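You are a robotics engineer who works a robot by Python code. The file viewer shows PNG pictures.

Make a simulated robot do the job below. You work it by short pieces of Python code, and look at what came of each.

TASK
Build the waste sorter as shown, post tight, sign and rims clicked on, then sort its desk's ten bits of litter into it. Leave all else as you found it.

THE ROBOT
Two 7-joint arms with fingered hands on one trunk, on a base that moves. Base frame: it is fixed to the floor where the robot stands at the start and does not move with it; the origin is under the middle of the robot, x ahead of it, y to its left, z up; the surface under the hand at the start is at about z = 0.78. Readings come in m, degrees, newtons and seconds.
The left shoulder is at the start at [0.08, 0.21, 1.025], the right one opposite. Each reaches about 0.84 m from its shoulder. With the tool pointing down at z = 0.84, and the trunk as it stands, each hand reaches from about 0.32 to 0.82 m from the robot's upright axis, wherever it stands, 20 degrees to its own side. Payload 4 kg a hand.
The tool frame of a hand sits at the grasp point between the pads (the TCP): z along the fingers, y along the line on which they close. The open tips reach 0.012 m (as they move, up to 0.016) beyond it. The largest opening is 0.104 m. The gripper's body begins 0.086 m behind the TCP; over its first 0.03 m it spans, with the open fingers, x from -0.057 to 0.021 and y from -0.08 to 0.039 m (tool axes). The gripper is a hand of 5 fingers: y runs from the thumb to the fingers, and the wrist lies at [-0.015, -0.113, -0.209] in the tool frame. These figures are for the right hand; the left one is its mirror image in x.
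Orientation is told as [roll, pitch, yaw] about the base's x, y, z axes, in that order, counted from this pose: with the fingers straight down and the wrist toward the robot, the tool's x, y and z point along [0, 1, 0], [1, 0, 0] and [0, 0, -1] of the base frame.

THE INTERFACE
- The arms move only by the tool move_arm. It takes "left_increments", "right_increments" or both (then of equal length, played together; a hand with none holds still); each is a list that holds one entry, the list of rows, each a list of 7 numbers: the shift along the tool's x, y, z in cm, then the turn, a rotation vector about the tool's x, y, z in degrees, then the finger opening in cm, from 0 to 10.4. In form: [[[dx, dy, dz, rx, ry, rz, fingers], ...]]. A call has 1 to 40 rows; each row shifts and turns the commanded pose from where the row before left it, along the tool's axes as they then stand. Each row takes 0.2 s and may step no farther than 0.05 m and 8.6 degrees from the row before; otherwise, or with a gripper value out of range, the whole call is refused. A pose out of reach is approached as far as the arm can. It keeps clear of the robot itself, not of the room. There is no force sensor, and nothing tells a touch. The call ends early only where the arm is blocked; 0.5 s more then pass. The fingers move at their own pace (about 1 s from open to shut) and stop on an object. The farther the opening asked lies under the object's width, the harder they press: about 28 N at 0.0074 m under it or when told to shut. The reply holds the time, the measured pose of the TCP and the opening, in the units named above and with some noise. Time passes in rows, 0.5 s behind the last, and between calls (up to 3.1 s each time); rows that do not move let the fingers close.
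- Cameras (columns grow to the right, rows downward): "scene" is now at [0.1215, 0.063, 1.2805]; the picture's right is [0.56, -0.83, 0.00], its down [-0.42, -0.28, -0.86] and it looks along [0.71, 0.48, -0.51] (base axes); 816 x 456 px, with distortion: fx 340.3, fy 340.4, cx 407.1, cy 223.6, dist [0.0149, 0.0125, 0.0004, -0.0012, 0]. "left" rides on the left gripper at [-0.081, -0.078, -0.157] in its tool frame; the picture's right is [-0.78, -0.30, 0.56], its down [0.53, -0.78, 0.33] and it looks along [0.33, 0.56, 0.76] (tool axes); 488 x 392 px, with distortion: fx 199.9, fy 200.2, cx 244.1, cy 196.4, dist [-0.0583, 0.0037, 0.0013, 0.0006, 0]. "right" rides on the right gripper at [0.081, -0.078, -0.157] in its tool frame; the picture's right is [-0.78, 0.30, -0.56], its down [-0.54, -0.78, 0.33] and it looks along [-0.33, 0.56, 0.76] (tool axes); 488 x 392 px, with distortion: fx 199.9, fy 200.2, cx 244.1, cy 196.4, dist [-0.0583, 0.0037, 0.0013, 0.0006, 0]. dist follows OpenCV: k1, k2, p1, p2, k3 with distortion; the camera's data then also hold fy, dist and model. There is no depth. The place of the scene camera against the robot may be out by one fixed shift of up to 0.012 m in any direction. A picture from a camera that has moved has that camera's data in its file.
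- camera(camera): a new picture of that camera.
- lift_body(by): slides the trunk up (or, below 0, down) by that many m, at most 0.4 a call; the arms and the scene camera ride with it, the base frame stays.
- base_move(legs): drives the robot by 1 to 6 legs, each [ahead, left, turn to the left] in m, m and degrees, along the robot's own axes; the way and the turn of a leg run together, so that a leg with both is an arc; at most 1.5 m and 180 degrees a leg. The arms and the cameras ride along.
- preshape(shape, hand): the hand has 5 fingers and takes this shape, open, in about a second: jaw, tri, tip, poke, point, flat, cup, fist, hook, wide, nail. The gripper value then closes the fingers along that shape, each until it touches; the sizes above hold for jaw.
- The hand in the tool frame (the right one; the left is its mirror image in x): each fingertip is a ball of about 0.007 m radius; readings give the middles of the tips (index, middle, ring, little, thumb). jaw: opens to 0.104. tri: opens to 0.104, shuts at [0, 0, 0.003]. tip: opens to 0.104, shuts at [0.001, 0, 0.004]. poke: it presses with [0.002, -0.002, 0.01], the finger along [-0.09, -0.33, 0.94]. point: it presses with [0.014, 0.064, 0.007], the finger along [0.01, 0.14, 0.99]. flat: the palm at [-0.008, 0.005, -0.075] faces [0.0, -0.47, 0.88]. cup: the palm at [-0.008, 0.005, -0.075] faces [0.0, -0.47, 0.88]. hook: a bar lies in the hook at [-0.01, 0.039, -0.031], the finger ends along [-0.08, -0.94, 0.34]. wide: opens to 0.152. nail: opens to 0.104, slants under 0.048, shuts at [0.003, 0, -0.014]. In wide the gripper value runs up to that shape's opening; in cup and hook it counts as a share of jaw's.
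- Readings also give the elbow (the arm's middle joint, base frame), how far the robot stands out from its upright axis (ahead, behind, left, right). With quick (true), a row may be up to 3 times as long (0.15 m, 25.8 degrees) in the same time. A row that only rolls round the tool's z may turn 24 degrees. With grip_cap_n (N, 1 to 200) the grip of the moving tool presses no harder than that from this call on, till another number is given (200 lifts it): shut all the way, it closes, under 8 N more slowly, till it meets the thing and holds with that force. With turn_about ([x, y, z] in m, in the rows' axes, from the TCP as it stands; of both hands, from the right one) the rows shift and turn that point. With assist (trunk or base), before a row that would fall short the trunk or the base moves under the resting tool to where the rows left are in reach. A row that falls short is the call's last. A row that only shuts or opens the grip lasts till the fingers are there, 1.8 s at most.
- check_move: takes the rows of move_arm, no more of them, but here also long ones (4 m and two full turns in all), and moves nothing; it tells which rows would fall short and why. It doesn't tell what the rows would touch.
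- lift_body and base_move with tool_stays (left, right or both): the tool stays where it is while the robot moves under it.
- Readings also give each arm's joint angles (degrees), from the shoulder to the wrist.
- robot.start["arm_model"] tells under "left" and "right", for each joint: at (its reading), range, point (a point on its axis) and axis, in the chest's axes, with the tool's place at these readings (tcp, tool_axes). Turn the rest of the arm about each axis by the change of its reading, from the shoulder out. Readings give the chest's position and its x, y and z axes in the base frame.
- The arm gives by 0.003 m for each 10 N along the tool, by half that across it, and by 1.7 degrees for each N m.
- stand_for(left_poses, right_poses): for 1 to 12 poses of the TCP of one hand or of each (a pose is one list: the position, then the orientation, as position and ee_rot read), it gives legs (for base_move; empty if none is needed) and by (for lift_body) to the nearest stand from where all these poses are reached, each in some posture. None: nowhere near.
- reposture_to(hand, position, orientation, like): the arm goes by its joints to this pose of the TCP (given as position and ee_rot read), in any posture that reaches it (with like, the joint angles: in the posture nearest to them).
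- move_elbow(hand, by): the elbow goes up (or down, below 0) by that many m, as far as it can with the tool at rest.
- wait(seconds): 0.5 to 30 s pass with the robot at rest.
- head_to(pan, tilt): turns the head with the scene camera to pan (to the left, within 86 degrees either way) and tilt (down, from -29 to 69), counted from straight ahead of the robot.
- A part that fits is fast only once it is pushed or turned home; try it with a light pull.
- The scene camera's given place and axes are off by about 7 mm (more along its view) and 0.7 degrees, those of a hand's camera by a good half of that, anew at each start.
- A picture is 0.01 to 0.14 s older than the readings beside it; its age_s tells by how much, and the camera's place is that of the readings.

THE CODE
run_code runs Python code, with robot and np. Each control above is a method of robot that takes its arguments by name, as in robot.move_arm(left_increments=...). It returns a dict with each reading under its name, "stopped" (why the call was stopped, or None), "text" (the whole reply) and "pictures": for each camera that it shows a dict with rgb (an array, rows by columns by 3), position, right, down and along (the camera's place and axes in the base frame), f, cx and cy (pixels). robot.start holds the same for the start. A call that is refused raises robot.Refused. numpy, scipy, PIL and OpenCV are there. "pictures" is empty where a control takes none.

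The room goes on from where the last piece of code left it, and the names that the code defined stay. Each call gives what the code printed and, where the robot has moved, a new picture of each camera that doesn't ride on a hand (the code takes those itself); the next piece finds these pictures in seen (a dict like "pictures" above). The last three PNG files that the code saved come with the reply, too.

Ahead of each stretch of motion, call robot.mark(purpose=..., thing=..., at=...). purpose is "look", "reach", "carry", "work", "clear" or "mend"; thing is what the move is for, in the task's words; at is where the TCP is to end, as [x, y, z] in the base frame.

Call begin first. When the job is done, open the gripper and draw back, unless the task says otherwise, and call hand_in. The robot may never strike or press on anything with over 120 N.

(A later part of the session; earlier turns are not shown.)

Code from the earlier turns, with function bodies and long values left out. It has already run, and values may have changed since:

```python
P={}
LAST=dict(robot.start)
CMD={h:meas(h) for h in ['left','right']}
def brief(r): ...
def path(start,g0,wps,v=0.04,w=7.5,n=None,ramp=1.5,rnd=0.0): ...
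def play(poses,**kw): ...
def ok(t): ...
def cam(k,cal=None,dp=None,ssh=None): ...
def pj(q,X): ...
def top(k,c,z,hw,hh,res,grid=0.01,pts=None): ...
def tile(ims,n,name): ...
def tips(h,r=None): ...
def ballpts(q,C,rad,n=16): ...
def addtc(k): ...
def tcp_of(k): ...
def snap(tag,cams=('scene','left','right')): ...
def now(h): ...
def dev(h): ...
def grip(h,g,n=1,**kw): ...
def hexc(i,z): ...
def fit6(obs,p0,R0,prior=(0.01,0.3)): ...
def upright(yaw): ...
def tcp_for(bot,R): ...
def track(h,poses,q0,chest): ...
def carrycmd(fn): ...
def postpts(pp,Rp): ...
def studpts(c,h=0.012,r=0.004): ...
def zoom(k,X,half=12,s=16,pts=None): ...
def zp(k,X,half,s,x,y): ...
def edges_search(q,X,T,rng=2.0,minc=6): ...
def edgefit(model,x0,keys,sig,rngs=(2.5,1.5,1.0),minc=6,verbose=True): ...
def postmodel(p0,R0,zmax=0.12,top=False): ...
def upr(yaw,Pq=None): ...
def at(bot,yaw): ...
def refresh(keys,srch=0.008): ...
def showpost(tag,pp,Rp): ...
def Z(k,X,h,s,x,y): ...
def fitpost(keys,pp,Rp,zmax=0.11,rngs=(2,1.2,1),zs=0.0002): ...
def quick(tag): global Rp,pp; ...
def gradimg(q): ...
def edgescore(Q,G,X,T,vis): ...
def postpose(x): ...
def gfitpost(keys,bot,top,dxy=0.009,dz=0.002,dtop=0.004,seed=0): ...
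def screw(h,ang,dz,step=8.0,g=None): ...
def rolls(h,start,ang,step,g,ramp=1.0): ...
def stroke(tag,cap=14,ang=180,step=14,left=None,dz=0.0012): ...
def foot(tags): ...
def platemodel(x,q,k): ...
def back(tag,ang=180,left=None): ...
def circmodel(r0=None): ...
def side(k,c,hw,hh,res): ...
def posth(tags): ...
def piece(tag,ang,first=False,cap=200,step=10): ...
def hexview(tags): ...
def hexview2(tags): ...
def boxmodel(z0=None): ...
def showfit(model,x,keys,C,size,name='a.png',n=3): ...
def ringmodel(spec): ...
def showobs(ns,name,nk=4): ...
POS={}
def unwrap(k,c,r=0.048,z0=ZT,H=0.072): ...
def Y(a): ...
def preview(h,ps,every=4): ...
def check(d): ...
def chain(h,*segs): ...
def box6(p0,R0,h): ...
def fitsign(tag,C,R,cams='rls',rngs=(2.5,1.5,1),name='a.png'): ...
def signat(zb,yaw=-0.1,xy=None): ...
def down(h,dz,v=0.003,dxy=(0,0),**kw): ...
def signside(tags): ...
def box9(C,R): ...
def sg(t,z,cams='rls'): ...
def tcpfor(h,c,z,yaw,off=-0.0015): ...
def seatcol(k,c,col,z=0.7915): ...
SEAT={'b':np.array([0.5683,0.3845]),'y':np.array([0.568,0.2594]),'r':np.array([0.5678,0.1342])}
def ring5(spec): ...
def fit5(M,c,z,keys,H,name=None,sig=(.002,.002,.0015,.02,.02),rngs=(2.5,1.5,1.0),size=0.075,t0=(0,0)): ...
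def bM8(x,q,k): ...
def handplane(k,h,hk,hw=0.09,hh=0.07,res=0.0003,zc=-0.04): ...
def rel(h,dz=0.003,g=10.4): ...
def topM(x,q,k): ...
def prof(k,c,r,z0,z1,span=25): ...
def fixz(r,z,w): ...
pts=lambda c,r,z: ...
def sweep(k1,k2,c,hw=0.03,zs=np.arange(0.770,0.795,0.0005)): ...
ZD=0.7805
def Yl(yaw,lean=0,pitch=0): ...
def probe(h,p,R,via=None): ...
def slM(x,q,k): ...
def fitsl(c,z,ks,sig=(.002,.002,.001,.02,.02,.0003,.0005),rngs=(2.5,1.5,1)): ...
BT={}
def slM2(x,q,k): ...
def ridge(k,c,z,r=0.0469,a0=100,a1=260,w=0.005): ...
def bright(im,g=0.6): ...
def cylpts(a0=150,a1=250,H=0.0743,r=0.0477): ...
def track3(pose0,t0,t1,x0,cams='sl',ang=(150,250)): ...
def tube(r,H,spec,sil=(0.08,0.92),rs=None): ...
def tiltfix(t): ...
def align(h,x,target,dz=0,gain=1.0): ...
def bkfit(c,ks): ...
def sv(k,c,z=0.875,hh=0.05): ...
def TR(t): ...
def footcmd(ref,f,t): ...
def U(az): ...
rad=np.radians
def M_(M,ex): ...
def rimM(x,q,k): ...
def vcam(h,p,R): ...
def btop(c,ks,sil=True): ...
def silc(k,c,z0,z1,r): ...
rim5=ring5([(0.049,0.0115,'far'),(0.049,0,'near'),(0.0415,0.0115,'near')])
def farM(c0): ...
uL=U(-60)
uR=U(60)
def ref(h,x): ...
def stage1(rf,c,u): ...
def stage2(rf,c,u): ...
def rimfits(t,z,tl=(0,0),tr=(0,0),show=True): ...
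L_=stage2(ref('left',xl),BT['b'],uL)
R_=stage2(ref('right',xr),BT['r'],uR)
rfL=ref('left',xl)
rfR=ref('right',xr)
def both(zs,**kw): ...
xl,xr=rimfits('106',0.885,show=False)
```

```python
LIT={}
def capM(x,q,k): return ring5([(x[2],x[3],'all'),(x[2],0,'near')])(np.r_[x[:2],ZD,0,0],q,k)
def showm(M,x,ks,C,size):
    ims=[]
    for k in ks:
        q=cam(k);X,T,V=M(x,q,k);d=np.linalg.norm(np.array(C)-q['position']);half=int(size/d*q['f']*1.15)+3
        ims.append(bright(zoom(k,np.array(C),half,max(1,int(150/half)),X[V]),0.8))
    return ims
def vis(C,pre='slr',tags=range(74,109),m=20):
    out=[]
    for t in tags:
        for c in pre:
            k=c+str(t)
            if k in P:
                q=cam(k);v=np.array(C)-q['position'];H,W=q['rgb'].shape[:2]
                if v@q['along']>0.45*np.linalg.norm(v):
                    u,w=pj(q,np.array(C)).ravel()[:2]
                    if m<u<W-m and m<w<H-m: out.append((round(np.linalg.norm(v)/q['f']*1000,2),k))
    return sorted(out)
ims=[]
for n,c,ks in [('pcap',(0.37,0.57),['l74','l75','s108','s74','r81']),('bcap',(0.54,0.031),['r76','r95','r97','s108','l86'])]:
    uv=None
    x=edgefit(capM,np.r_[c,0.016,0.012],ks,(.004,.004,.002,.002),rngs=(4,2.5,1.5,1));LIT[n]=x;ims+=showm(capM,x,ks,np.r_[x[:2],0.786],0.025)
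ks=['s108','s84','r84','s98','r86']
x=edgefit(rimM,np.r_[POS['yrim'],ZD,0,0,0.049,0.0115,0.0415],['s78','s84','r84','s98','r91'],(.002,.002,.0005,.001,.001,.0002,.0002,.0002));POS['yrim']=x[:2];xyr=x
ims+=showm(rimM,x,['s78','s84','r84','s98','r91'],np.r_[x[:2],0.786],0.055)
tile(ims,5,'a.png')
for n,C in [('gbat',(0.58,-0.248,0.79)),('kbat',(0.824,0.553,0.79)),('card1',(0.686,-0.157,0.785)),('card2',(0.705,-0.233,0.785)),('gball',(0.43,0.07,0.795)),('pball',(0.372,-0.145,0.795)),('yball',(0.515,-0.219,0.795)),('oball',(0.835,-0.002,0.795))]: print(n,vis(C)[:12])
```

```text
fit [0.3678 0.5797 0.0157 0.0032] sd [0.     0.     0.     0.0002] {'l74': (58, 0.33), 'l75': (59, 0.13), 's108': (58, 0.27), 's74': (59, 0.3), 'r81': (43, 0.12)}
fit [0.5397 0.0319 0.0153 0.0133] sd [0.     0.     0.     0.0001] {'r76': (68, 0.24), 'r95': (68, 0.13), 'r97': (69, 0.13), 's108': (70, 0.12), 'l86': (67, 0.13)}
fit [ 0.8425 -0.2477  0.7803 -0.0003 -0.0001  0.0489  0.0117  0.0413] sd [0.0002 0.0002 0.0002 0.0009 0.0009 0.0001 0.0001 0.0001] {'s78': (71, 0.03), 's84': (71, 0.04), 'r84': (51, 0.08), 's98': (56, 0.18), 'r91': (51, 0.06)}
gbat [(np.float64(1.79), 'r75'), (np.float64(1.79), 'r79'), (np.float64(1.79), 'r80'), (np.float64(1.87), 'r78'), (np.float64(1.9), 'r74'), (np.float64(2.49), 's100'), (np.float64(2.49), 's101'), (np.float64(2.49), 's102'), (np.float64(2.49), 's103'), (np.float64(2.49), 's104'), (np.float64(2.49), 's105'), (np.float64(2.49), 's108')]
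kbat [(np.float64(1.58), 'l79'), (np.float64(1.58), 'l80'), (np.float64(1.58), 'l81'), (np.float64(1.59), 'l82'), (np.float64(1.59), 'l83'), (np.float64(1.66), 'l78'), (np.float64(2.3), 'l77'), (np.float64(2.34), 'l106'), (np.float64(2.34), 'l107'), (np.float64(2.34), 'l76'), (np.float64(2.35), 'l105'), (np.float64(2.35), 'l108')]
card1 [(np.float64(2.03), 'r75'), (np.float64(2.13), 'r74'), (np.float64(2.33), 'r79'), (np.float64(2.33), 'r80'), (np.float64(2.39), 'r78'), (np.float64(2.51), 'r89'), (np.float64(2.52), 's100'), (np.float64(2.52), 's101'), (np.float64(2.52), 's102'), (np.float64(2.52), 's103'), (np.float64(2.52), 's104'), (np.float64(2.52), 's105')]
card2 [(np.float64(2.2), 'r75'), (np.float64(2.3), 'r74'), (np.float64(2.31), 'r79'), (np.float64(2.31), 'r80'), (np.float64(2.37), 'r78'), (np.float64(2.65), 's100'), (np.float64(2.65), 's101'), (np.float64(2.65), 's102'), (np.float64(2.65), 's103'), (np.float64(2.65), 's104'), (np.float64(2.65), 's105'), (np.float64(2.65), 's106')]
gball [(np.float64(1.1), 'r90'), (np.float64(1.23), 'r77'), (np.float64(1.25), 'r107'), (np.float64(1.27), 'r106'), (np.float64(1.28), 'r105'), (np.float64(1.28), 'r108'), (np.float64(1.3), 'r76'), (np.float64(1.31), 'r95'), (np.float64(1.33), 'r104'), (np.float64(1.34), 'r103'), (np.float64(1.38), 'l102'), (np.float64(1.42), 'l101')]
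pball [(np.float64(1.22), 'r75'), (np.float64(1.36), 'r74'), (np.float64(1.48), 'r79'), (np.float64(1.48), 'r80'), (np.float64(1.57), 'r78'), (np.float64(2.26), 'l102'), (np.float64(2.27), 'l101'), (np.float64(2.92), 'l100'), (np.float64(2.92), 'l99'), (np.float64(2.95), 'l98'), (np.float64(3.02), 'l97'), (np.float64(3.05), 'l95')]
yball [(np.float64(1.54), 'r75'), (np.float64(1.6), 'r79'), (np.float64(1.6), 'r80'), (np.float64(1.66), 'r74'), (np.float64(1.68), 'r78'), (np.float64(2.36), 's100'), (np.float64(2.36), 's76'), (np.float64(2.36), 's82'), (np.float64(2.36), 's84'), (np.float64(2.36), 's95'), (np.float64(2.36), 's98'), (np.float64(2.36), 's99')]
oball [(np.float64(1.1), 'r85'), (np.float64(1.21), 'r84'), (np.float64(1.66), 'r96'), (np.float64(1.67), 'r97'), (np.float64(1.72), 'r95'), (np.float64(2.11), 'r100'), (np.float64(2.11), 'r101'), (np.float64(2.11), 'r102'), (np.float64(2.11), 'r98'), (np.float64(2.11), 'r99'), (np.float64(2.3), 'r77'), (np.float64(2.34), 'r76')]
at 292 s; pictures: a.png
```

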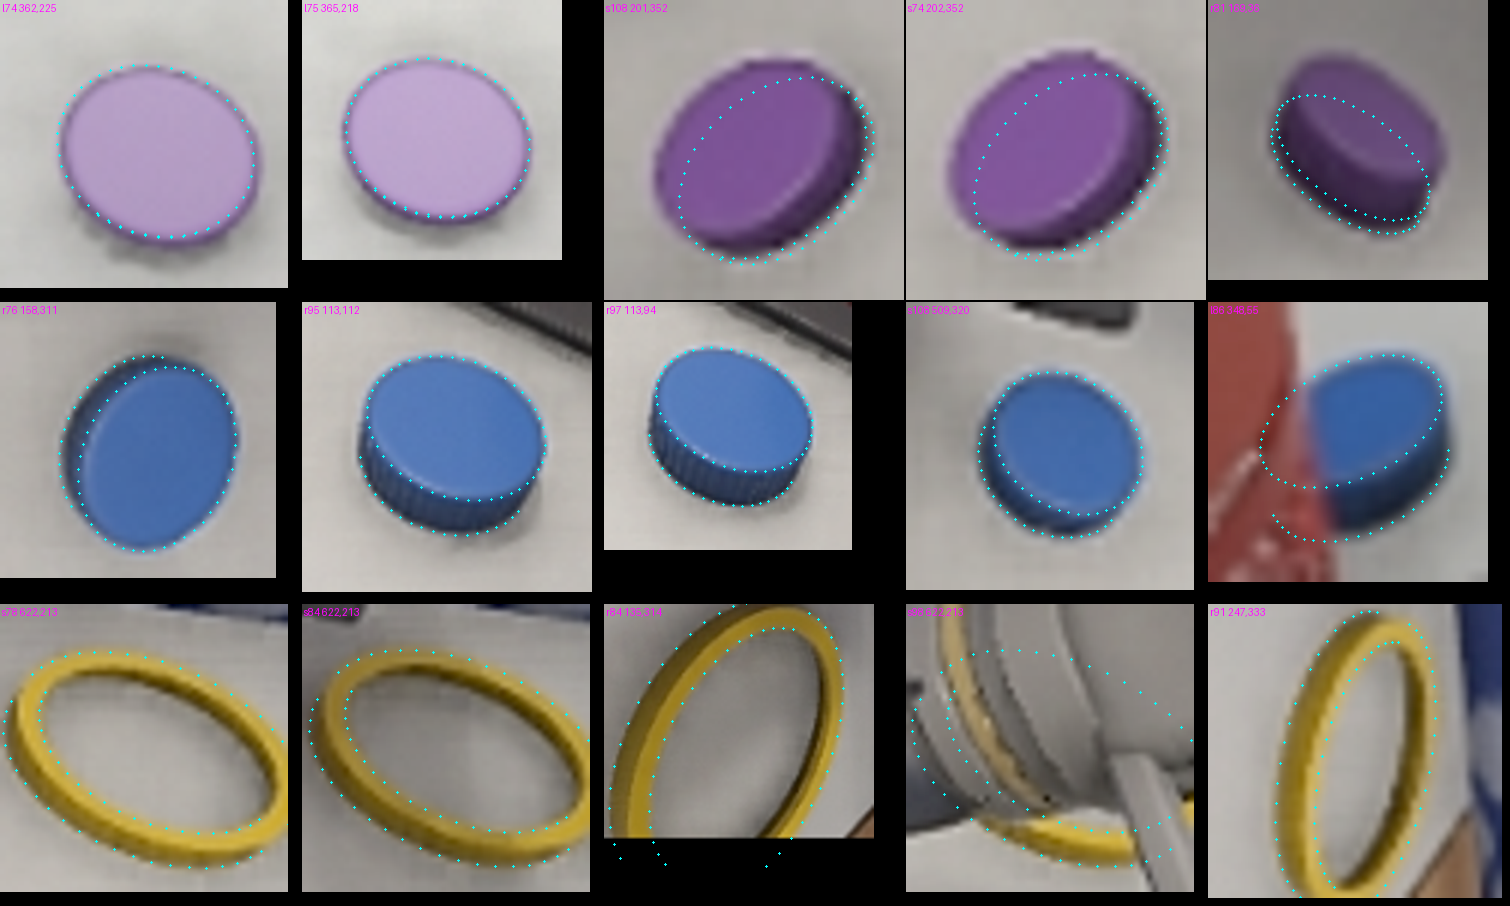

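```python
ks=['l74','l75','s108','s74','r81']
x=edgefit(capM,np.r_[0.3675,0.5805,0.0153,0.013],ks,(.003,.003,.0003,.0003),rngs=(3,2,1.5,1));LIT['pcap']=x;ims=showm(capM,x,ks,np.r_[x[:2],0.786],0.025)
for C,ks,sz in [((0.58,-0.248,0.79),['r75','r74','s108','l100','l102'],0.04),((0.824,0.553,0.79),['l79','l77','l106','s108','l86'],0.04),((0.686,-0.157,0.785),['r75','r97','r101','s108','l103'],0.035),((0.705,-0.233,0.785),['r75','r74','r86','s108','l103'],0.035)]:
    for k in ks:
        q=cam(k);d=np.linalg.norm(np.array(C)-q['position']);half=int(sz/d*q['f']*1.15)+3
        ims.append(zoom(k,np.array(C),half,max(1,int(150/half))))
tile(ims,5,'a.png')
```

```text
fit [0.3683 0.5808 0.0153 0.0127] sd [0.     0.     0.     0.0001] {'l74': (57, 0.35), 'l75': (59, 0.24), 's108': (70, 0.12), 's74': (69, 0.14), 'r81': (70, 0.25)}
at 292 s; pictures: a.png
```

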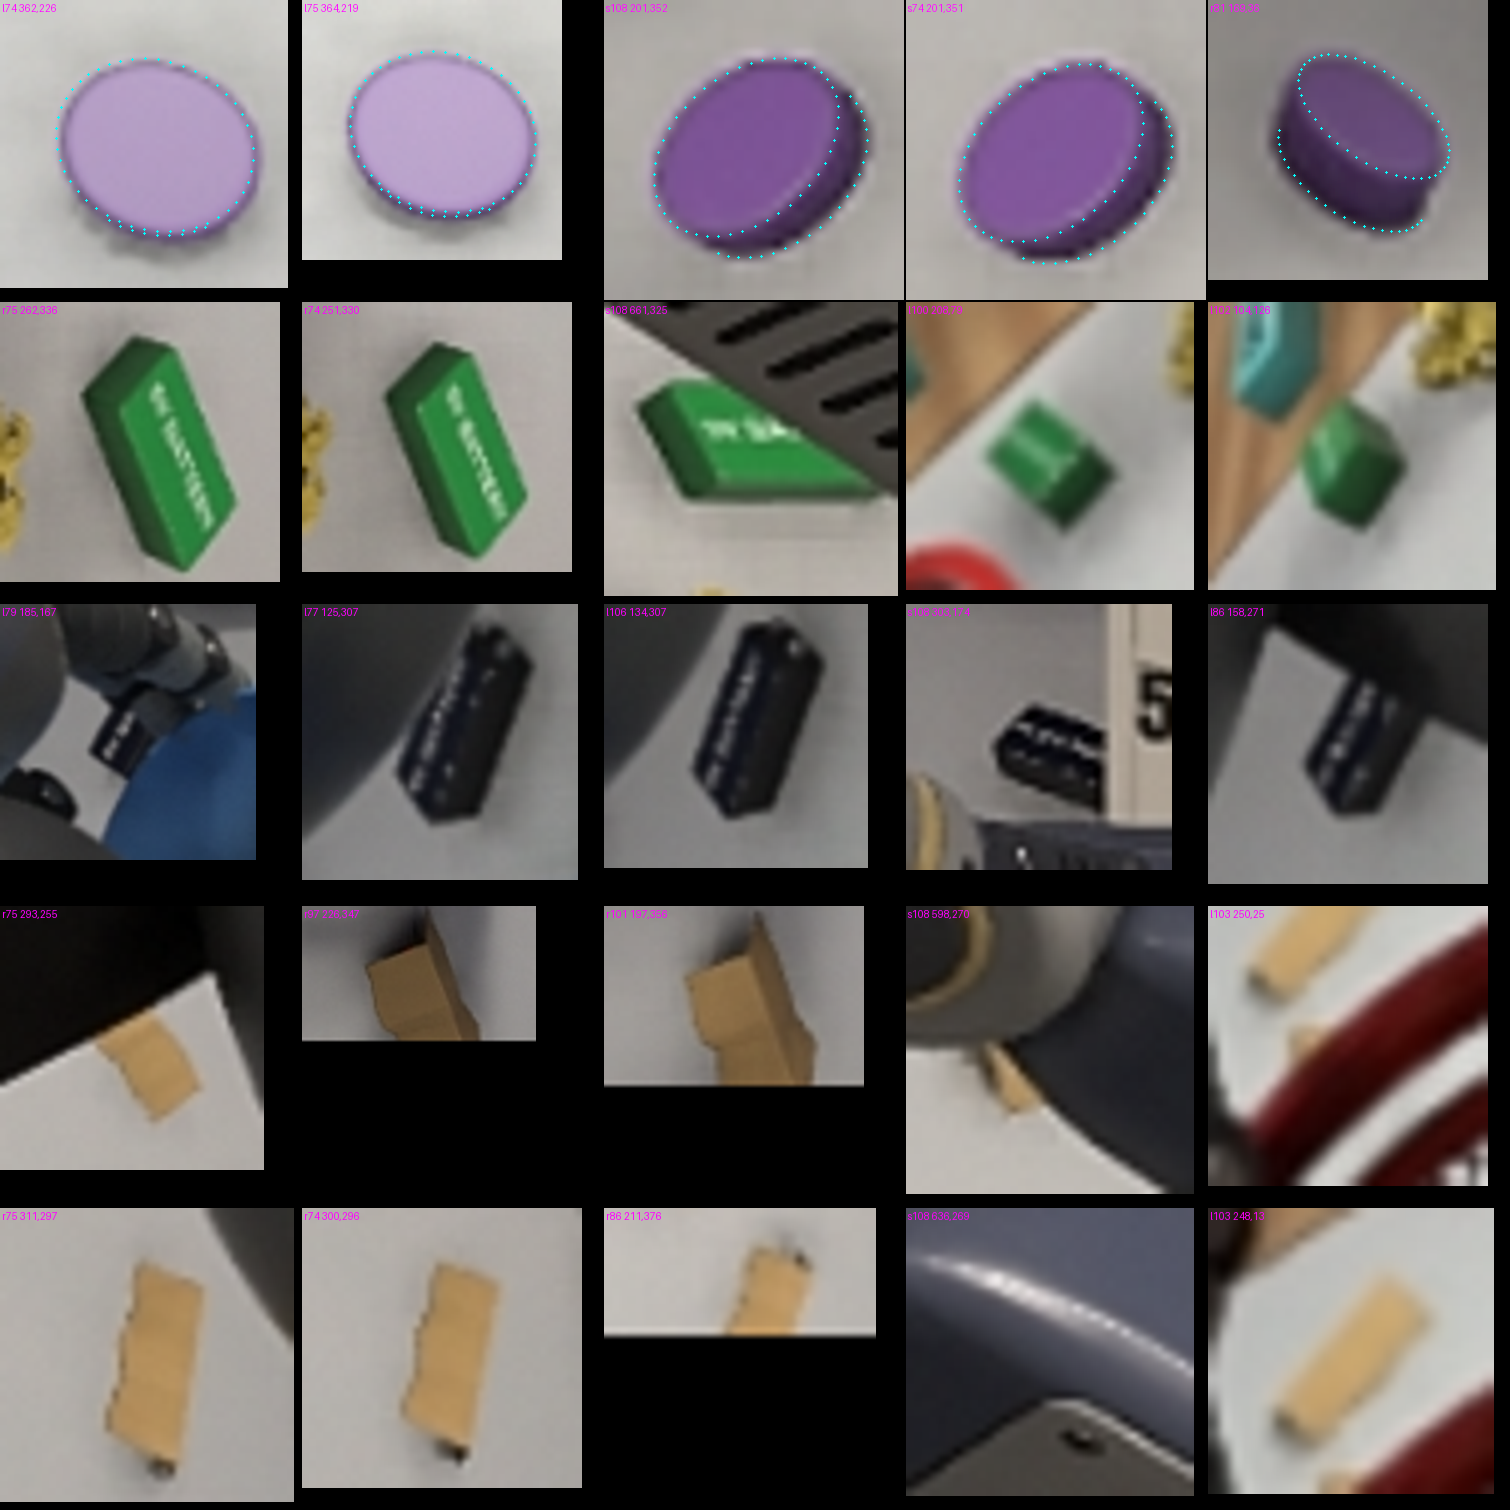

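```python
L0=[footcmd(rfL,np.r_[BT['b']+[-0.0003,-0.0003],0.8848],np.zeros(2))+(g,) for g in (0.0,10.4)];R0=[footcmd(rfR,np.r_[BT['r']+[0.0002,-0.0002],0.8843],np.zeros(2))+(g,) for g in (0.0,10.4)]
l1,r1=L0[-1][0],R0[-1][0]
pl=np.r_[LIT['pcap'][:2]+[0.002,0.0025],0.815+0.07];pr=np.r_[POS['yrim']+[0.001,0.001],0.811+0.07]
L1=path(L0[-1][:2],10.4,[(l1+[0,0,0.04],None,10.4),(np.array([0.46,0.49,0.925]),Y(-66),6),(pl,Y(-70),4.6)],n=17,ramp=2)
R1=path(R0[-1][:2],10.4,[(r1+[0,0,0.04],None),(np.array([0.65,-0.02,0.935]),Y(30)),(pr+[-0.02,0.02,0.012],Yl(-14,0,0.8)),(pr,Yl(-18,0,0.8))],n=17,ramp=2)
print([np.round(a[0],3) for a in R1[:7]])
if check({'left':L0+L1,'right':R0+R1}):
    preview('right',R1,8);preview('left',L1,8)
    robot.mark(purpose='clear',thing='blue rim and red rim',at=list(r1))
    play({'left':L0,'right':R0})
    robot.mark(purpose='reach',thing='yellow rim (right) and purple cap (left)',at=list(pr))
    r=play({'left':L1,'right':R1});brief(r)
    snap('109');refresh(['s109','l109','r109']);print(dev('left'),dev('right'),r['left_fingertips'])
    tile([P['l109']['rgb'],P['r109']['rgb']],2,'a.png')
```

```text
[array([0.568, 0.135, 0.904]), array([0.568, 0.135, 0.931]), array([0.573, 0.123, 0.935]), array([0.588, 0.093, 0.935]), array([0.605, 0.06 , 0.935]), array([0.622, 0.028, 0.935]), array([ 0.64 , -0.003,  0.935])]
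19 left hand would fall short: row 16, 17, 18, 19 (row 16: joint 1, 6 at its end (1 is at the shoulder); short by 0.01 m and 0.0 degrees; another posture of the arm reaches the last pose; with assist the robot looks for a place from which the rows are in reach)
at 292 s; pictures: scene
```

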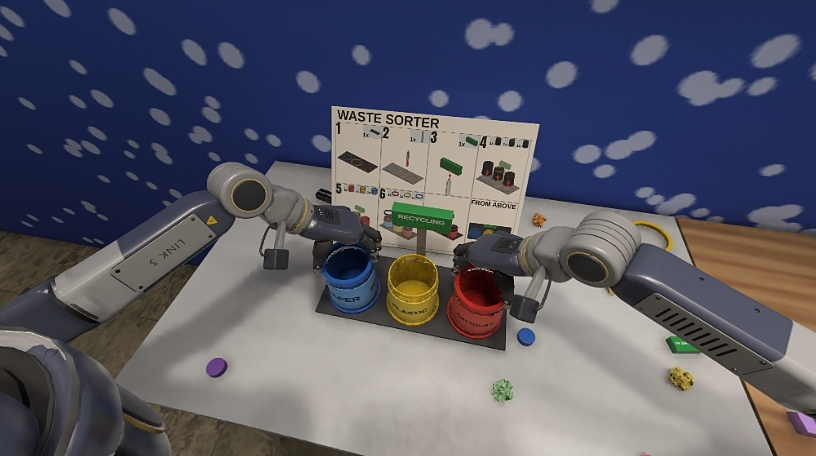

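```python
for yw,ln,pt in [(-90,0,0),(-110,0,0),(-130,0,0),(-90,0,-10),(-70,15,0),(-90,15,0),(-90,-15,0)]:
    print(yw,ln,pt,end=': ');probe('left',np.r_[pl[:2],0.86],Yl(yw,ln,pt),[(l1+[0,0,0.04],None),(np.r_[pl[:2],0.89],Yl(yw,ln,pt))])
```

```text
-90 0 0: [0.37  0.583 0.86 ] [107.  46. -76.  92. -98. 115.  77.] 0.0084 elb [0.13 0.59 1.  ] wr [0.4  0.7  1.07] 11 every row is in reach
-110 0 0: [0.37  0.583 0.86 ] [103.  66. -96.  91. -82. 103.  63.] 0.0 elb [0.12 0.65 1.09] wr [0.42 0.68 1.07] 12 every row is in reach
-130 0 0: [0.37  0.583 0.86 ] [ 97.  68. -98.  91. -85. 108.  50.] 0.0 elb [0.16 0.67 1.1 ] wr [0.45 0.66 1.07] 13 every row is in reach
-90 0 -10: [0.37  0.583 0.86 ] [ 106.   87. -114.  103.  -70.   70.   79.] 0.0 elb [0.11 0.67 1.2 ] wr [0.39 0.66 1.09] 11 every row is in reach
-70 15 0: [0.37  0.583 0.86 ] [ 106.   75. -106.   88.  -66.   85.   95.] 0.0 elb [0.11 0.67 1.14] wr [0.4  0.71 1.06] 11 every row is in reach
-90 15 0: [0.37  0.583 0.86 ] [ 99.  66. -96.  86. -79. 103.  86.] 0.0 elb [0.14 0.66 1.09] wr [0.44 0.7  1.06] 11 every row is in reach
-90 -15 0: [0.37  0.583 0.86 ] [ 107.   39.  -68.   92. -102.  115.   66.] 0.0382 elb [0.14 0.56 0.97] wr [0.38 0.71 1.07] 11 left hand would fall short: row 8, 9, 10, 11 (row 8: joint 1, 6 at its end (1 is at the shoulder); short by 0.018 m and 2.0 degrees; another posture of the arm reaches the last pose; with assist the robot looks for a place from which the rows are in reach)
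at 292 s; pictures: scene
```

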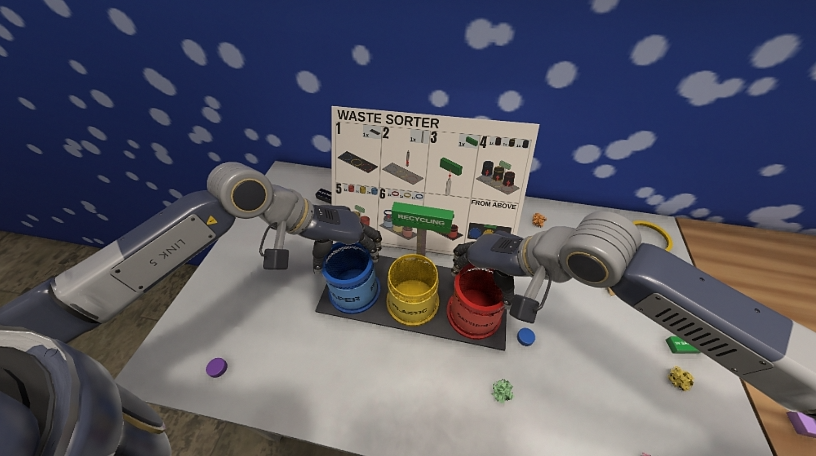

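```python
L1=path(L0[-1][:2],10.4,[(l1+[0,0,0.04],None,10.4),(np.array([0.46,0.49,0.925]),Y(-88),6),(pl,Y(-115),4.6)],n=17,ramp=2)
if check({'left':L0+L1,'right':R0+R1}):
    preview('right',R1,8);preview('left',L1,8)
    robot.mark(purpose='clear',thing='blue rim and red rim',at=list(r1))
    play({'left':L0,'right':R0})
    robot.mark(purpose='reach',thing='yellow rim (right) and purple cap (left)',at=list(pr-[0,0,0.07]))
    r=play({'left':L1,'right':R1});brief(r)
    snap('109');refresh(['s109','l109','r109']);print(dev('left'),dev('right'),r['left_fingertips'])
    tile([P['l109']['rgb'],P['r109']['rgb']],2,'a.png')
```

```text
19 every row is in reach
  r [0.568 0.135 0.904] [ 46.  64. -92. 106.  62. -57.  -0.] 0.0 elb [ 0.38 -0.24  1.08] wr [0.51 0.03 1.11]
  r [ 0.68  -0.063  0.933] [ 60.  69. -83.  92.  64. -61.   9.] 0.0 elb [ 0.33 -0.28  1.1 ] wr [ 0.58 -0.12  1.14]
  r [ 0.843 -0.247  0.881] [ 35.  74. -75.  30.  59. -47.  16.] 0.0 elb [ 0.43 -0.21  1.12] wr [ 0.73 -0.23  1.09]
  r [ 0.843 -0.247  0.881] [ 35.  74. -75.  30.  59. -47.  16.] 0.0 elb [ 0.43 -0.21  1.12] wr [ 0.73 -0.23  1.09]
  l [0.569 0.385 0.902] [ 72.  62. -89. 103. -98.  65. 145.] 0.0 elb [0.27 0.65 1.07] wr [0.52 0.49 1.11]
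  l [0.476 0.474 0.927] [ 89.  66. -86. 103. -78.  87. 109.] 0.0 elb [0.19 0.66 1.08] wr [0.48 0.59 1.14]
  l [0.37  0.583 0.885] [101.  69. -94.  93. -79. 107.  62.] 0.0 elb [0.13 0.66 1.1 ] wr [0.43 0.68 1.09]
  l [0.37  0.583 0.885] [101.  69. -94.  93. -79. 107.  62.] 0.0 elb [0.13 0.66 1.1 ] wr [0.43 0.68 1.09]
t 297.7 stopped None | base [0.122, 0.1818, -0.4] chest z 1.2075
  left [0.3701, 0.58, 0.8857] [-0.1, 0.2, -115.0] open 0.0459 tri q [100.8, 79.6, -103.6, 94.6, -69.8, 96.0, 59.8] elb [0.1337, 0.6767, 1.1549]
  right [0.843, -0.2488, 0.8837] [-0.1, -0.7, -18.2] open 0.1015 tri q [35.7, 73.9, -75.1, 30.6, 59.0, -46.6, 16.5] elb [0.4271, -0.2096, 1.1188]
  * left joints allow a turn about the tool's z of [170.0, -40.0]
  * right joints allow a turn about the tool's z of [50.0, -30.0]
s109 24 [-0.1  0.1 -0. ] [-0.01 -0.   -0.01] | l109 few 0
r109 few 0

(array([-2.2, -2.3,  0.7]), array([ 0.21,  0.05, -0.01])) (array([ 0.3, -1.5,  2.1]), array([ 0.02, -0.05, -0.19])) [[-0.0081, 0.0301, 0.0038], [0.0091, 0.0296, 0.0037], [0.0246, -0.0068, -0.0545], [0.0357, -0.0073, -0.0604], [0.0009, -0.0315, 0.0025]]
at 298 s; pictures: scene, a.png
```

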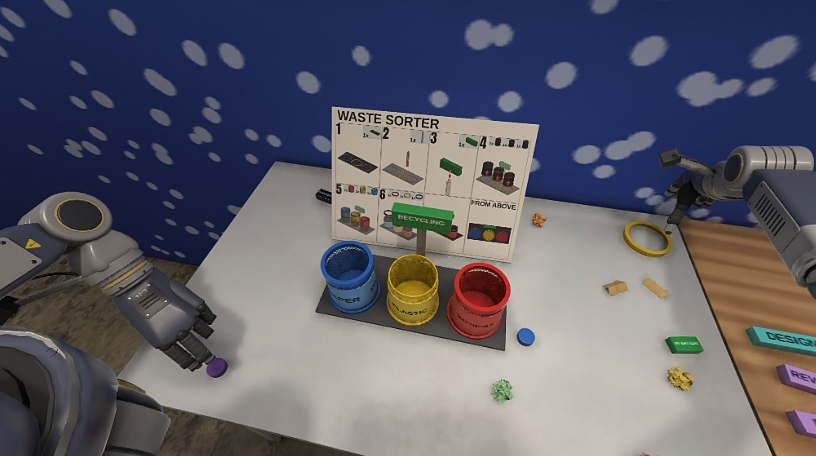

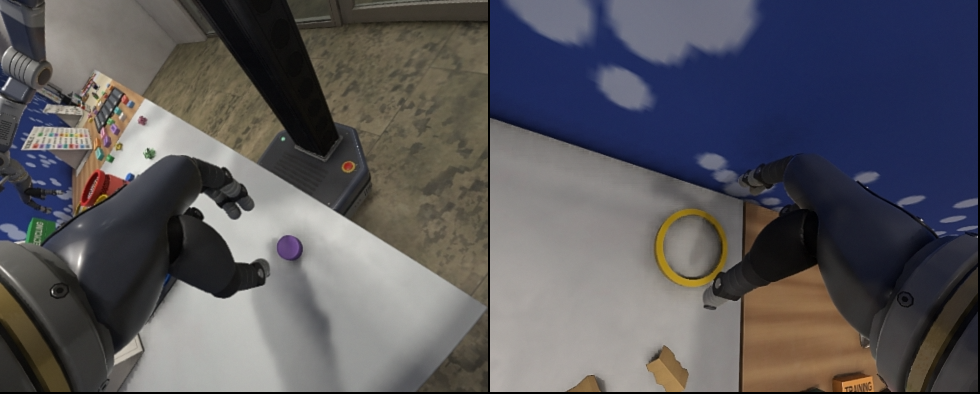

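```python
robot.mark(purpose='reach',thing='yellow rim (right) and purple cap (left)',at=list(pr-[0,0,0.07]))
r=carrycmd(lambda: robot.lift_body(by=-0.07))
snap('110');refresh(['s110']);print(dev('left'),dev('right'),CMD['left'][0],CMD['right'][0])
x=edgefit(rimM,xyr,['r110'],(.002,.002,.0001,.0001,.0001,.0001,.0001,.0001));p,R=tcp_of('r110');print('rim-tcp',x[:2]-p[:2],p,LAST['right_position']);dR=x[:2]-(p[:2]+LAST['right_position'][:2])/2;zR=(p[2]+LAST['right_position'][2])/2
x2=edgefit(rimM,xyr,['r109','r110','s110'],(.002,.002,.001,.001,.001,.0001,.0001,.0001))
x3=edgefit(capM,LIT['pcap'],['l110'],(.003,.003,.0001,.0001));p,R=tcp_of('l110');print('cap-tcp',x3[:2]-p[:2],p,LAST['left_position']);dL=x3[:2]-(p[:2]+LAST['left_position'][:2])/2;zL=(p[2]+LAST['left_position'][2])/2
tile(showm(rimM,x,['r110'],np.r_[x[:2],0.786],0.055)+showm(capM,x3,['l110'],np.r_[x3[:2],0.786],0.03)+[P['l110']['rgb'],P['r110']['rgb']],2,'a.png')
```

```text
t 299.1 stopped None | base [0.122, 0.1818, -0.4] chest z 1.1342
  left [0.3684, 0.5799, 0.8172] [-0.1, 0.1, -114.9] open 0.0459 tri q [100.7, 80.1, -103.6, 94.8, -69.2, 95.9, 59.9] elb [0.1335, 0.6775, 1.0875]
  right [0.8431, -0.2477, 0.8139] [-0.1, -0.8, -18.2] open 0.1015 tri q [35.9, 74.3, -75.9, 31.1, 59.6, -46.8, 16.9] elb [0.4264, -0.2117, 1.0483]
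s110 18 [-0.1  0.1 -0.1] [-0.  0. -0.] | 
(array([-2.4, -1.9,  4.9]), array([ 0.14, -0.05,  0.09])) (array([-0.2, -1.7,  6.4]), array([-0.17, -0.05, -0.22])) [0.3703 0.5833 0.8117] [ 0.8435 -0.2467  0.8077]
fit [ 0.8428 -0.2483  0.7803 -0.0003 -0.0001  0.0489  0.0117  0.0413] sd [0.0001 0.0001 0.0001 0.0001 0.0001 0.0001 0.0001 0.0001] {'r110': (48, 0.01)}
rim-tcp [-0.0005  0.0001] [ 0.8433 -0.2484  0.8141] [0.8431, -0.2477, 0.8139]
fit [ 0.843  -0.2481  0.78   -0.0004 -0.0002  0.0489  0.0117  0.0412] sd [0.0001 0.0001 0.0002 0.001  0.001  0.0001 0.0001 0.0001] {'r109': (62, 0.22), 'r110': (49, 0.14), 's110': (71, 0.11)}
fit [0.3675 0.5817 0.0153 0.0128] sd [0.0001 0.0001 0.     0.0001] {'l110': (67, 0.13)}
cap-tcp [-0.0004  0.0003] [0.3679 0.5813 0.8166] [0.3684, 0.5799, 0.8172]
at 299 s; pictures: scene, a.png
```

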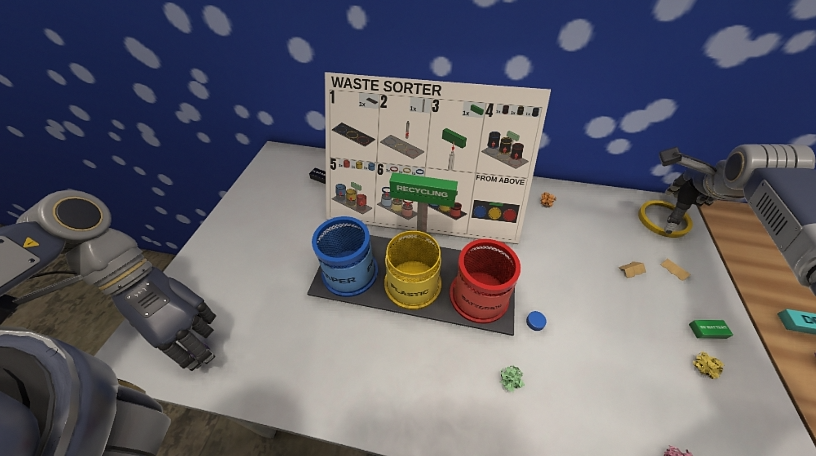

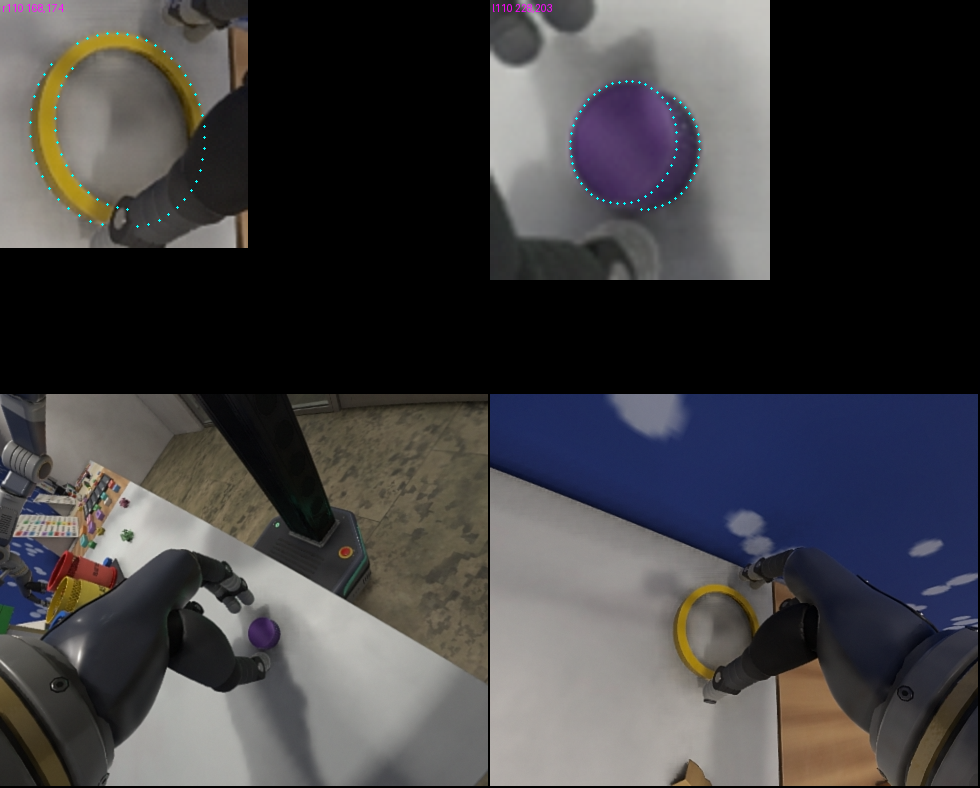

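```python
for h in CMD: CMD[h]=(CMD[h][0]+[0,0,0.0033],CMD[h][1])
pl=CMD['left'][0]+np.r_[dL,0.7925-zL];pr=CMD['right'][0]+np.r_[dR,0.7913-zR]
robot.mark(purpose='reach',thing='yellow rim (right) and purple cap (left)',at=list(pr))
L_=chain('left',([(pl,None)],dict(n=4)),0.0);R_=chain('right',([(pr,None)],dict(n=4)),0.0)
if check({'left':L_,'right':R_}):
    r=play({'left':L_,'right':R_},grip_cap_n=14);brief(r);print(r['left_fingertips'],r['right_fingertips'],dev('left'),dev('right'))
    snap('111');tile([P['l111']['rgb'][130:330,150:350].repeat(3,0).repeat(3,1),P['r111']['rgb'][130:330,150:350].repeat(3,0).repeat(3,1)],2,'a.png')
l0,Rl0=CMD['left'];r0,Rr0=CMD['right']
for p,yw in [((0.53,0.47,0.93),-75),((0.52,0.46,0.93),-65),((0.50,0.45,0.94),-70)]:
    print(p,yw,pj(vcam('left',np.array(p),Y(yw)),np.array([[0.52,0.259,0.89],[0.616,0.259,0.89],[0.568,0.31,0.89],[0.568,0.21,0.89]])).round())
```

```text
5 every row is in reach
t 301.2 stopped None | base [0.122, 0.1818, -0.4] chest z 1.1324
  left [0.3686, 0.5827, 0.7929] [-0.1, 0.1, -114.9] open 0.0254 tri q [99.4, 80.9, -108.7, 92.9, -68.6, 91.2, 57.1] elb [0.14, 0.6814, 1.0933]
  right [0.8425, -0.2478, 0.7913] [-0.1, -0.8, -18.2] open 0.093 tri q [34.5, 72.6, -75.5, 28.1, 59.6, -44.2, 15.5] elb [0.4262, -0.2062, 1.0391]
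  * left joints allow a turn about the tool's z of [180.0, -50.0]
  * right joints allow a turn about the tool's z of [40.0, -20.0]
[[-0.009, 0.0203, 0.0042], [0.009, 0.0193, 0.0041], [0.0246, -0.0068, -0.0545], [0.0357, -0.0073, -0.0604], [-0.0001, -0.0218, 0.0032]] [[0.0097, 0.054, 0.0038], [-0.0086, 0.0541, 0.0031], [-0.025, -0.0074, -0.0574], [-0.0349, -0.0081, -0.0641], [-0.0003, -0.0529, 0.0036]] (array([-3.6, -2.1,  2.3]), array([ 0.1 , -0.03,  0.02])) (array([ 0.5, -0.9,  1.7]), array([-0.07, -0.07, -0.25]))
(0.53, 0.47, 0.93) -75 [[255. 103.]
 [208. 132.]
 [232. 142.]
 [229.  99.]]
(0.52, 0.46, 0.93) -65 [[270. 100.]
 [220. 123.]
 [241. 139.]
 [245.  90.]]
(0.5, 0.45, 0.94) -70 [[252. 120.]
 [207. 143.]
 [227. 157.]
 [229. 111.]]
at 301 s; pictures: scene, a.png
```

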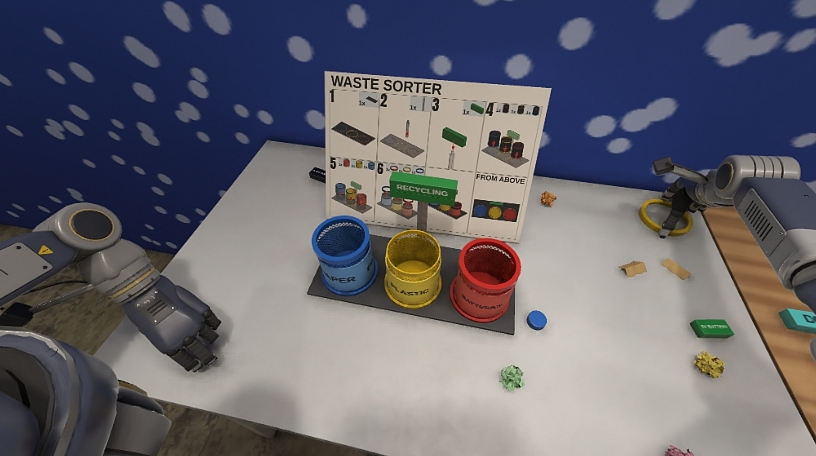

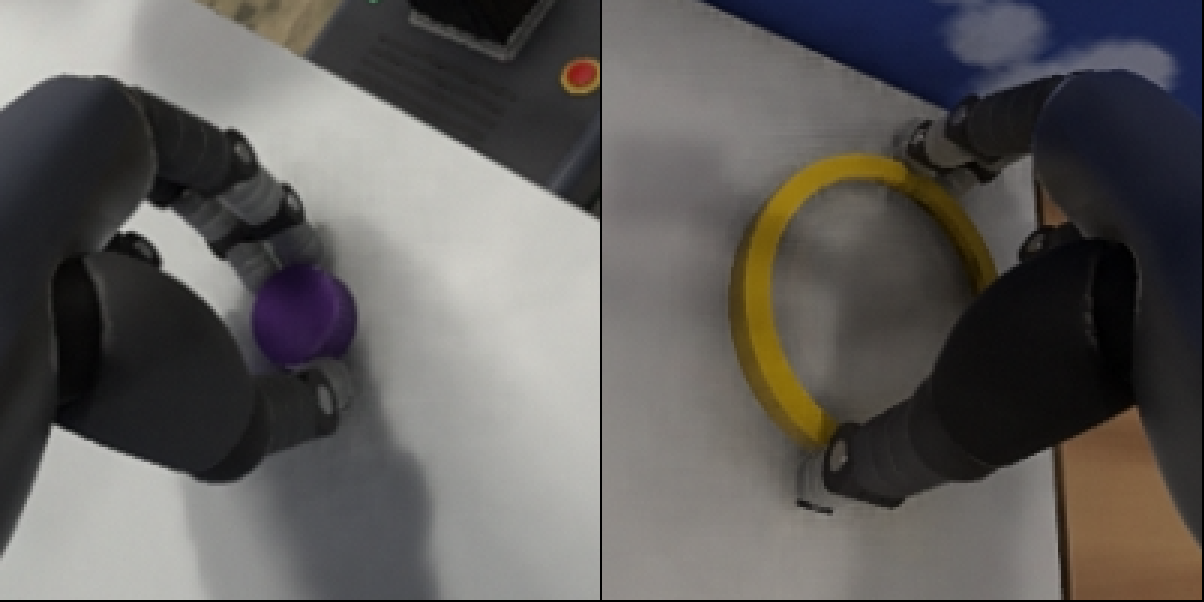

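```python
pr=np.r_[BT['y']+[0.0,0.0015],r0[2]+0.1185]
WR=[(r0+[-0.003,0.002,0.03],Yl(-17,0,0.8)),(np.array([0.72,-0.12,0.905]),Yl(22,0,0.8)),(np.array([0.585,0.06,0.935]),Yl(66,0,0.8)),(np.array([0.557,0.20,0.932]),Yl(86,0,0.8)),(pr+[-0.002,-0.008,0.012],Yl(90,0,0.8)),(pr,Yl(90,0,0.8))]
WL=[(l0+[0.002,-0.002,0.035],None),(np.array([0.45,0.53,0.91]),Y(-95)),(np.array([0.54,0.47,0.93]),Y(-70))]
R_=path(CMD['right'],0.0,WR,v=0.036,ramp=2);L_=path(CMD['left'],0.0,WL,n=len(R_)-4,ramp=2)
if check({'left':L_,'right':R_}):
    preview('right',R_,4)
    robot.mark(purpose='carry',thing='yellow rim (right) and purple cap (left)',at=list(pr))
    r=play({'left':L_,'right':R_});brief(r)
    snap('112');ks=['s112','l112','r112'];refresh(ks);print(dev('left'),dev('right'),r['right_fingertips'])
    xr,i2=fit5(rim5,BT['y'],0.8985,ks,0.0115,size=0.055,sig=(.002,.002,.002,.05,.05),rngs=(3,2,1.5,1))
    x=edgefit(farM(0),np.r_[BT['y'],0],ks,(.001,.001,.0004),rngs=(1.5,1,1))
    tile([bright(i,0.7) for i in i2]+[bright(top(k,BT['y'],0.8926,0.056,0.056,0.00022,pts=pts(BT['y'],0.0448,0))) for k in ks],3,'a.png')
```

```text
21 every row is in reach
  r [ 0.843 -0.247  0.797] [ 35.  73. -76.  29.  60. -45.  15.] 0.0 elb [ 0.43 -0.21  1.04] wr [ 0.73 -0.23  1.  ]
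  r [ 0.782 -0.187  0.879] [ 51.  75. -74.  61.  68. -58.   2.] 0.0 elb [ 0.37 -0.26  1.05] wr [ 0.67 -0.21  1.09]
  r [ 0.688 -0.085  0.915] [ 59.  73. -73.  86.  78. -67. -10.] 0.0 elb [ 0.34 -0.28  1.04] wr [ 0.6  -0.16  1.12]
  r [0.6   0.026 0.934] [ 56.  73. -73. 101.  87. -73. -18.] 0.0 elb [ 0.35 -0.28  1.04] wr [ 0.55 -0.08  1.14]
  r [0.56  0.163 0.933] [ 35.  75. -75. 100.  90. -72. -21.] 0.0 elb [ 0.43 -0.21  1.05] wr [0.56 0.05 1.14]
  r [0.568 0.26  0.907] [ 16.  74. -76.  85.  89. -68. -27.] 0.0 elb [ 0.48 -0.13  1.05] wr [0.58 0.14 1.11]
  r [0.568 0.26  0.907] [ 16.  74. -76.  85.  89. -68. -27.] 0.0 elb [ 0.48 -0.13  1.05] wr [0.58 0.14 1.11]
t 305.9 stopped None | base [0.122, 0.1818, -0.4] chest z 1.1354
  left [0.5405, 0.4656, 0.9306] [0.1, 0.3, -70.2] open 0.0225 tri q [81.1, 95.6, -93.2, 99.6, -53.9, 64.6, 119.8] elb [0.2358, 0.6883, 1.1636]
  right [0.5685, 0.2601, 0.9072] [0.0, -0.4, 90.0] open 0.0917 tri q [16.4, 74.8, -76.9, 85.5, 89.3, -67.3, -26.3] elb [0.4751, -0.131, 1.0503]
  * left joints allow a turn about the tool's z of [140.0, -20.0]
  * right joints allow a turn about the tool's z of [200.0, -130.0]
s112 14 [-0.1  0.1 -0.1] [-0.  0. -0.] | l112 9 [ 0.  -0.3 -1. ] [-0.01  0.07  0.03] | r112 3 [ 0.1  0.  -0.1] [-0.02  0.02 -0.02] | 
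(array([-0.5, -1.8,  2.6]), array([ 0.35, -0.15, -0.24])) (array([-0.1,  1.1,  1. ]), array([-0.41, -0.04, -0.04])) [[0.0089, 0.0525, 0.0041], [-0.0088, 0.054, 0.0038], [-0.0251, -0.0043, -0.0664], [-0.0373, -0.0045, -0.0706], [-0.0003, -0.0529, 0.0036]]
fit [0.5682 0.2623 0.8971 0.0226 0.0066] sd [0.0001 0.0001 0.0001 0.0027 0.0023] {'s112': (59, 0.13), 'l112': (59, 0.13), 'r112': (43, 0.12)}
  foot [0.5682 0.2623 0.8971] top [0.5684 0.2624] tilt deg [1.3  0.38]
fit [ 0.5683  0.2595 -0.0002] sd [0.0003 0.0002 0.0002] {'s112': (14, 0.11), 'l112': (15, 0.11), 'r112': (10, 0.28)}
at 306 s; pictures: scene, a.png
```

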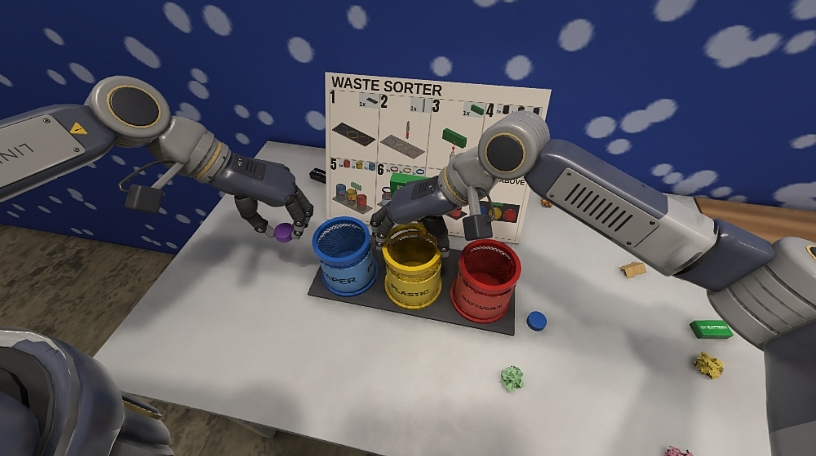

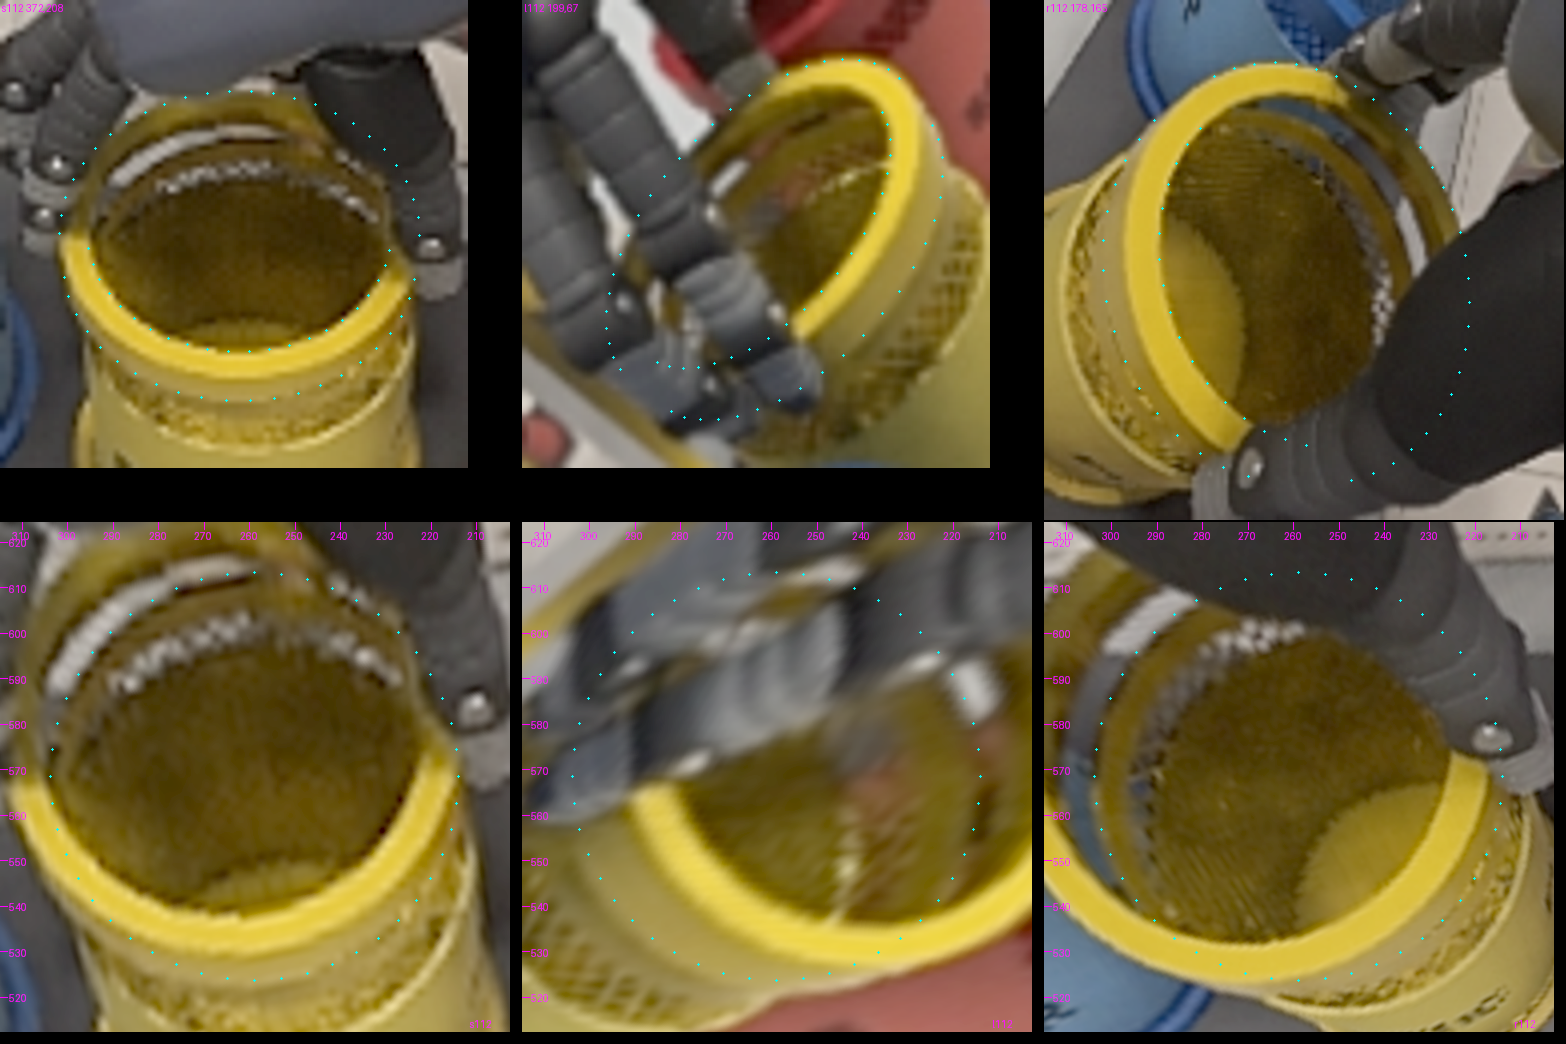

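```python
BT['y']=np.array([0.5683,0.2593]);u=U(90);c=BT['y'];rf=ref('right',xr)
R_=[footcmd(rf,f,t)+(0.0,) for f,t in [(np.r_[(c+xr[:2])/2,0.8968],(rad(2)*u+xr[3:5])/2),(np.r_[c+0.0004*u,0.8963],rad(2)*u),(np.r_[c+0.0005*u,0.8958],rad(2)*u)]]
robot.mark(purpose='carry',thing='yellow rim',at=list(R_[-1][0]))
r=play({'right':R_})
def yfit(t,z,t0=(0,0)):
    snap(t);ks=[a+t for a in 'slr'];refresh(ks);print(dev('right'))
    x,i2=fit5(rim5,BT['y'],z,ks,0.0115,size=0.055,sig=(.002,.002,.002,.05,.05),rngs=(2.5,1.5,1),t0=t0);tile([bright(i,0.7) for i in i2],3,'a.png');return x
xr=yfit('113',0.8958,rad(2)*u)
```

```text
s113 14 [-0.1  0.  -0.1] [ 0. -0. -0.] | l113 9 [ 0.  -0.4 -1. ] [-0.01  0.07  0.03] | r113 4 [-0.5  0.8 -0.6] [-0.    0.04  0.07] | 
(array([2.4, 0.4, 2.3]), array([ 0.06,  0.31, -0.06]))
fit [0.57   0.2604 0.8963 0.0026 0.0273] sd [0.0001 0.0001 0.0001 0.0031 0.0025] {'s113': (56, 0.24), 'l113': (58, 0.24), 'r113': (44, 0.13)}
  foot [0.57   0.2604 0.8963] top [0.57   0.2607] tilt deg [0.15 1.57]
at 307 s; pictures: scene, a.png
```

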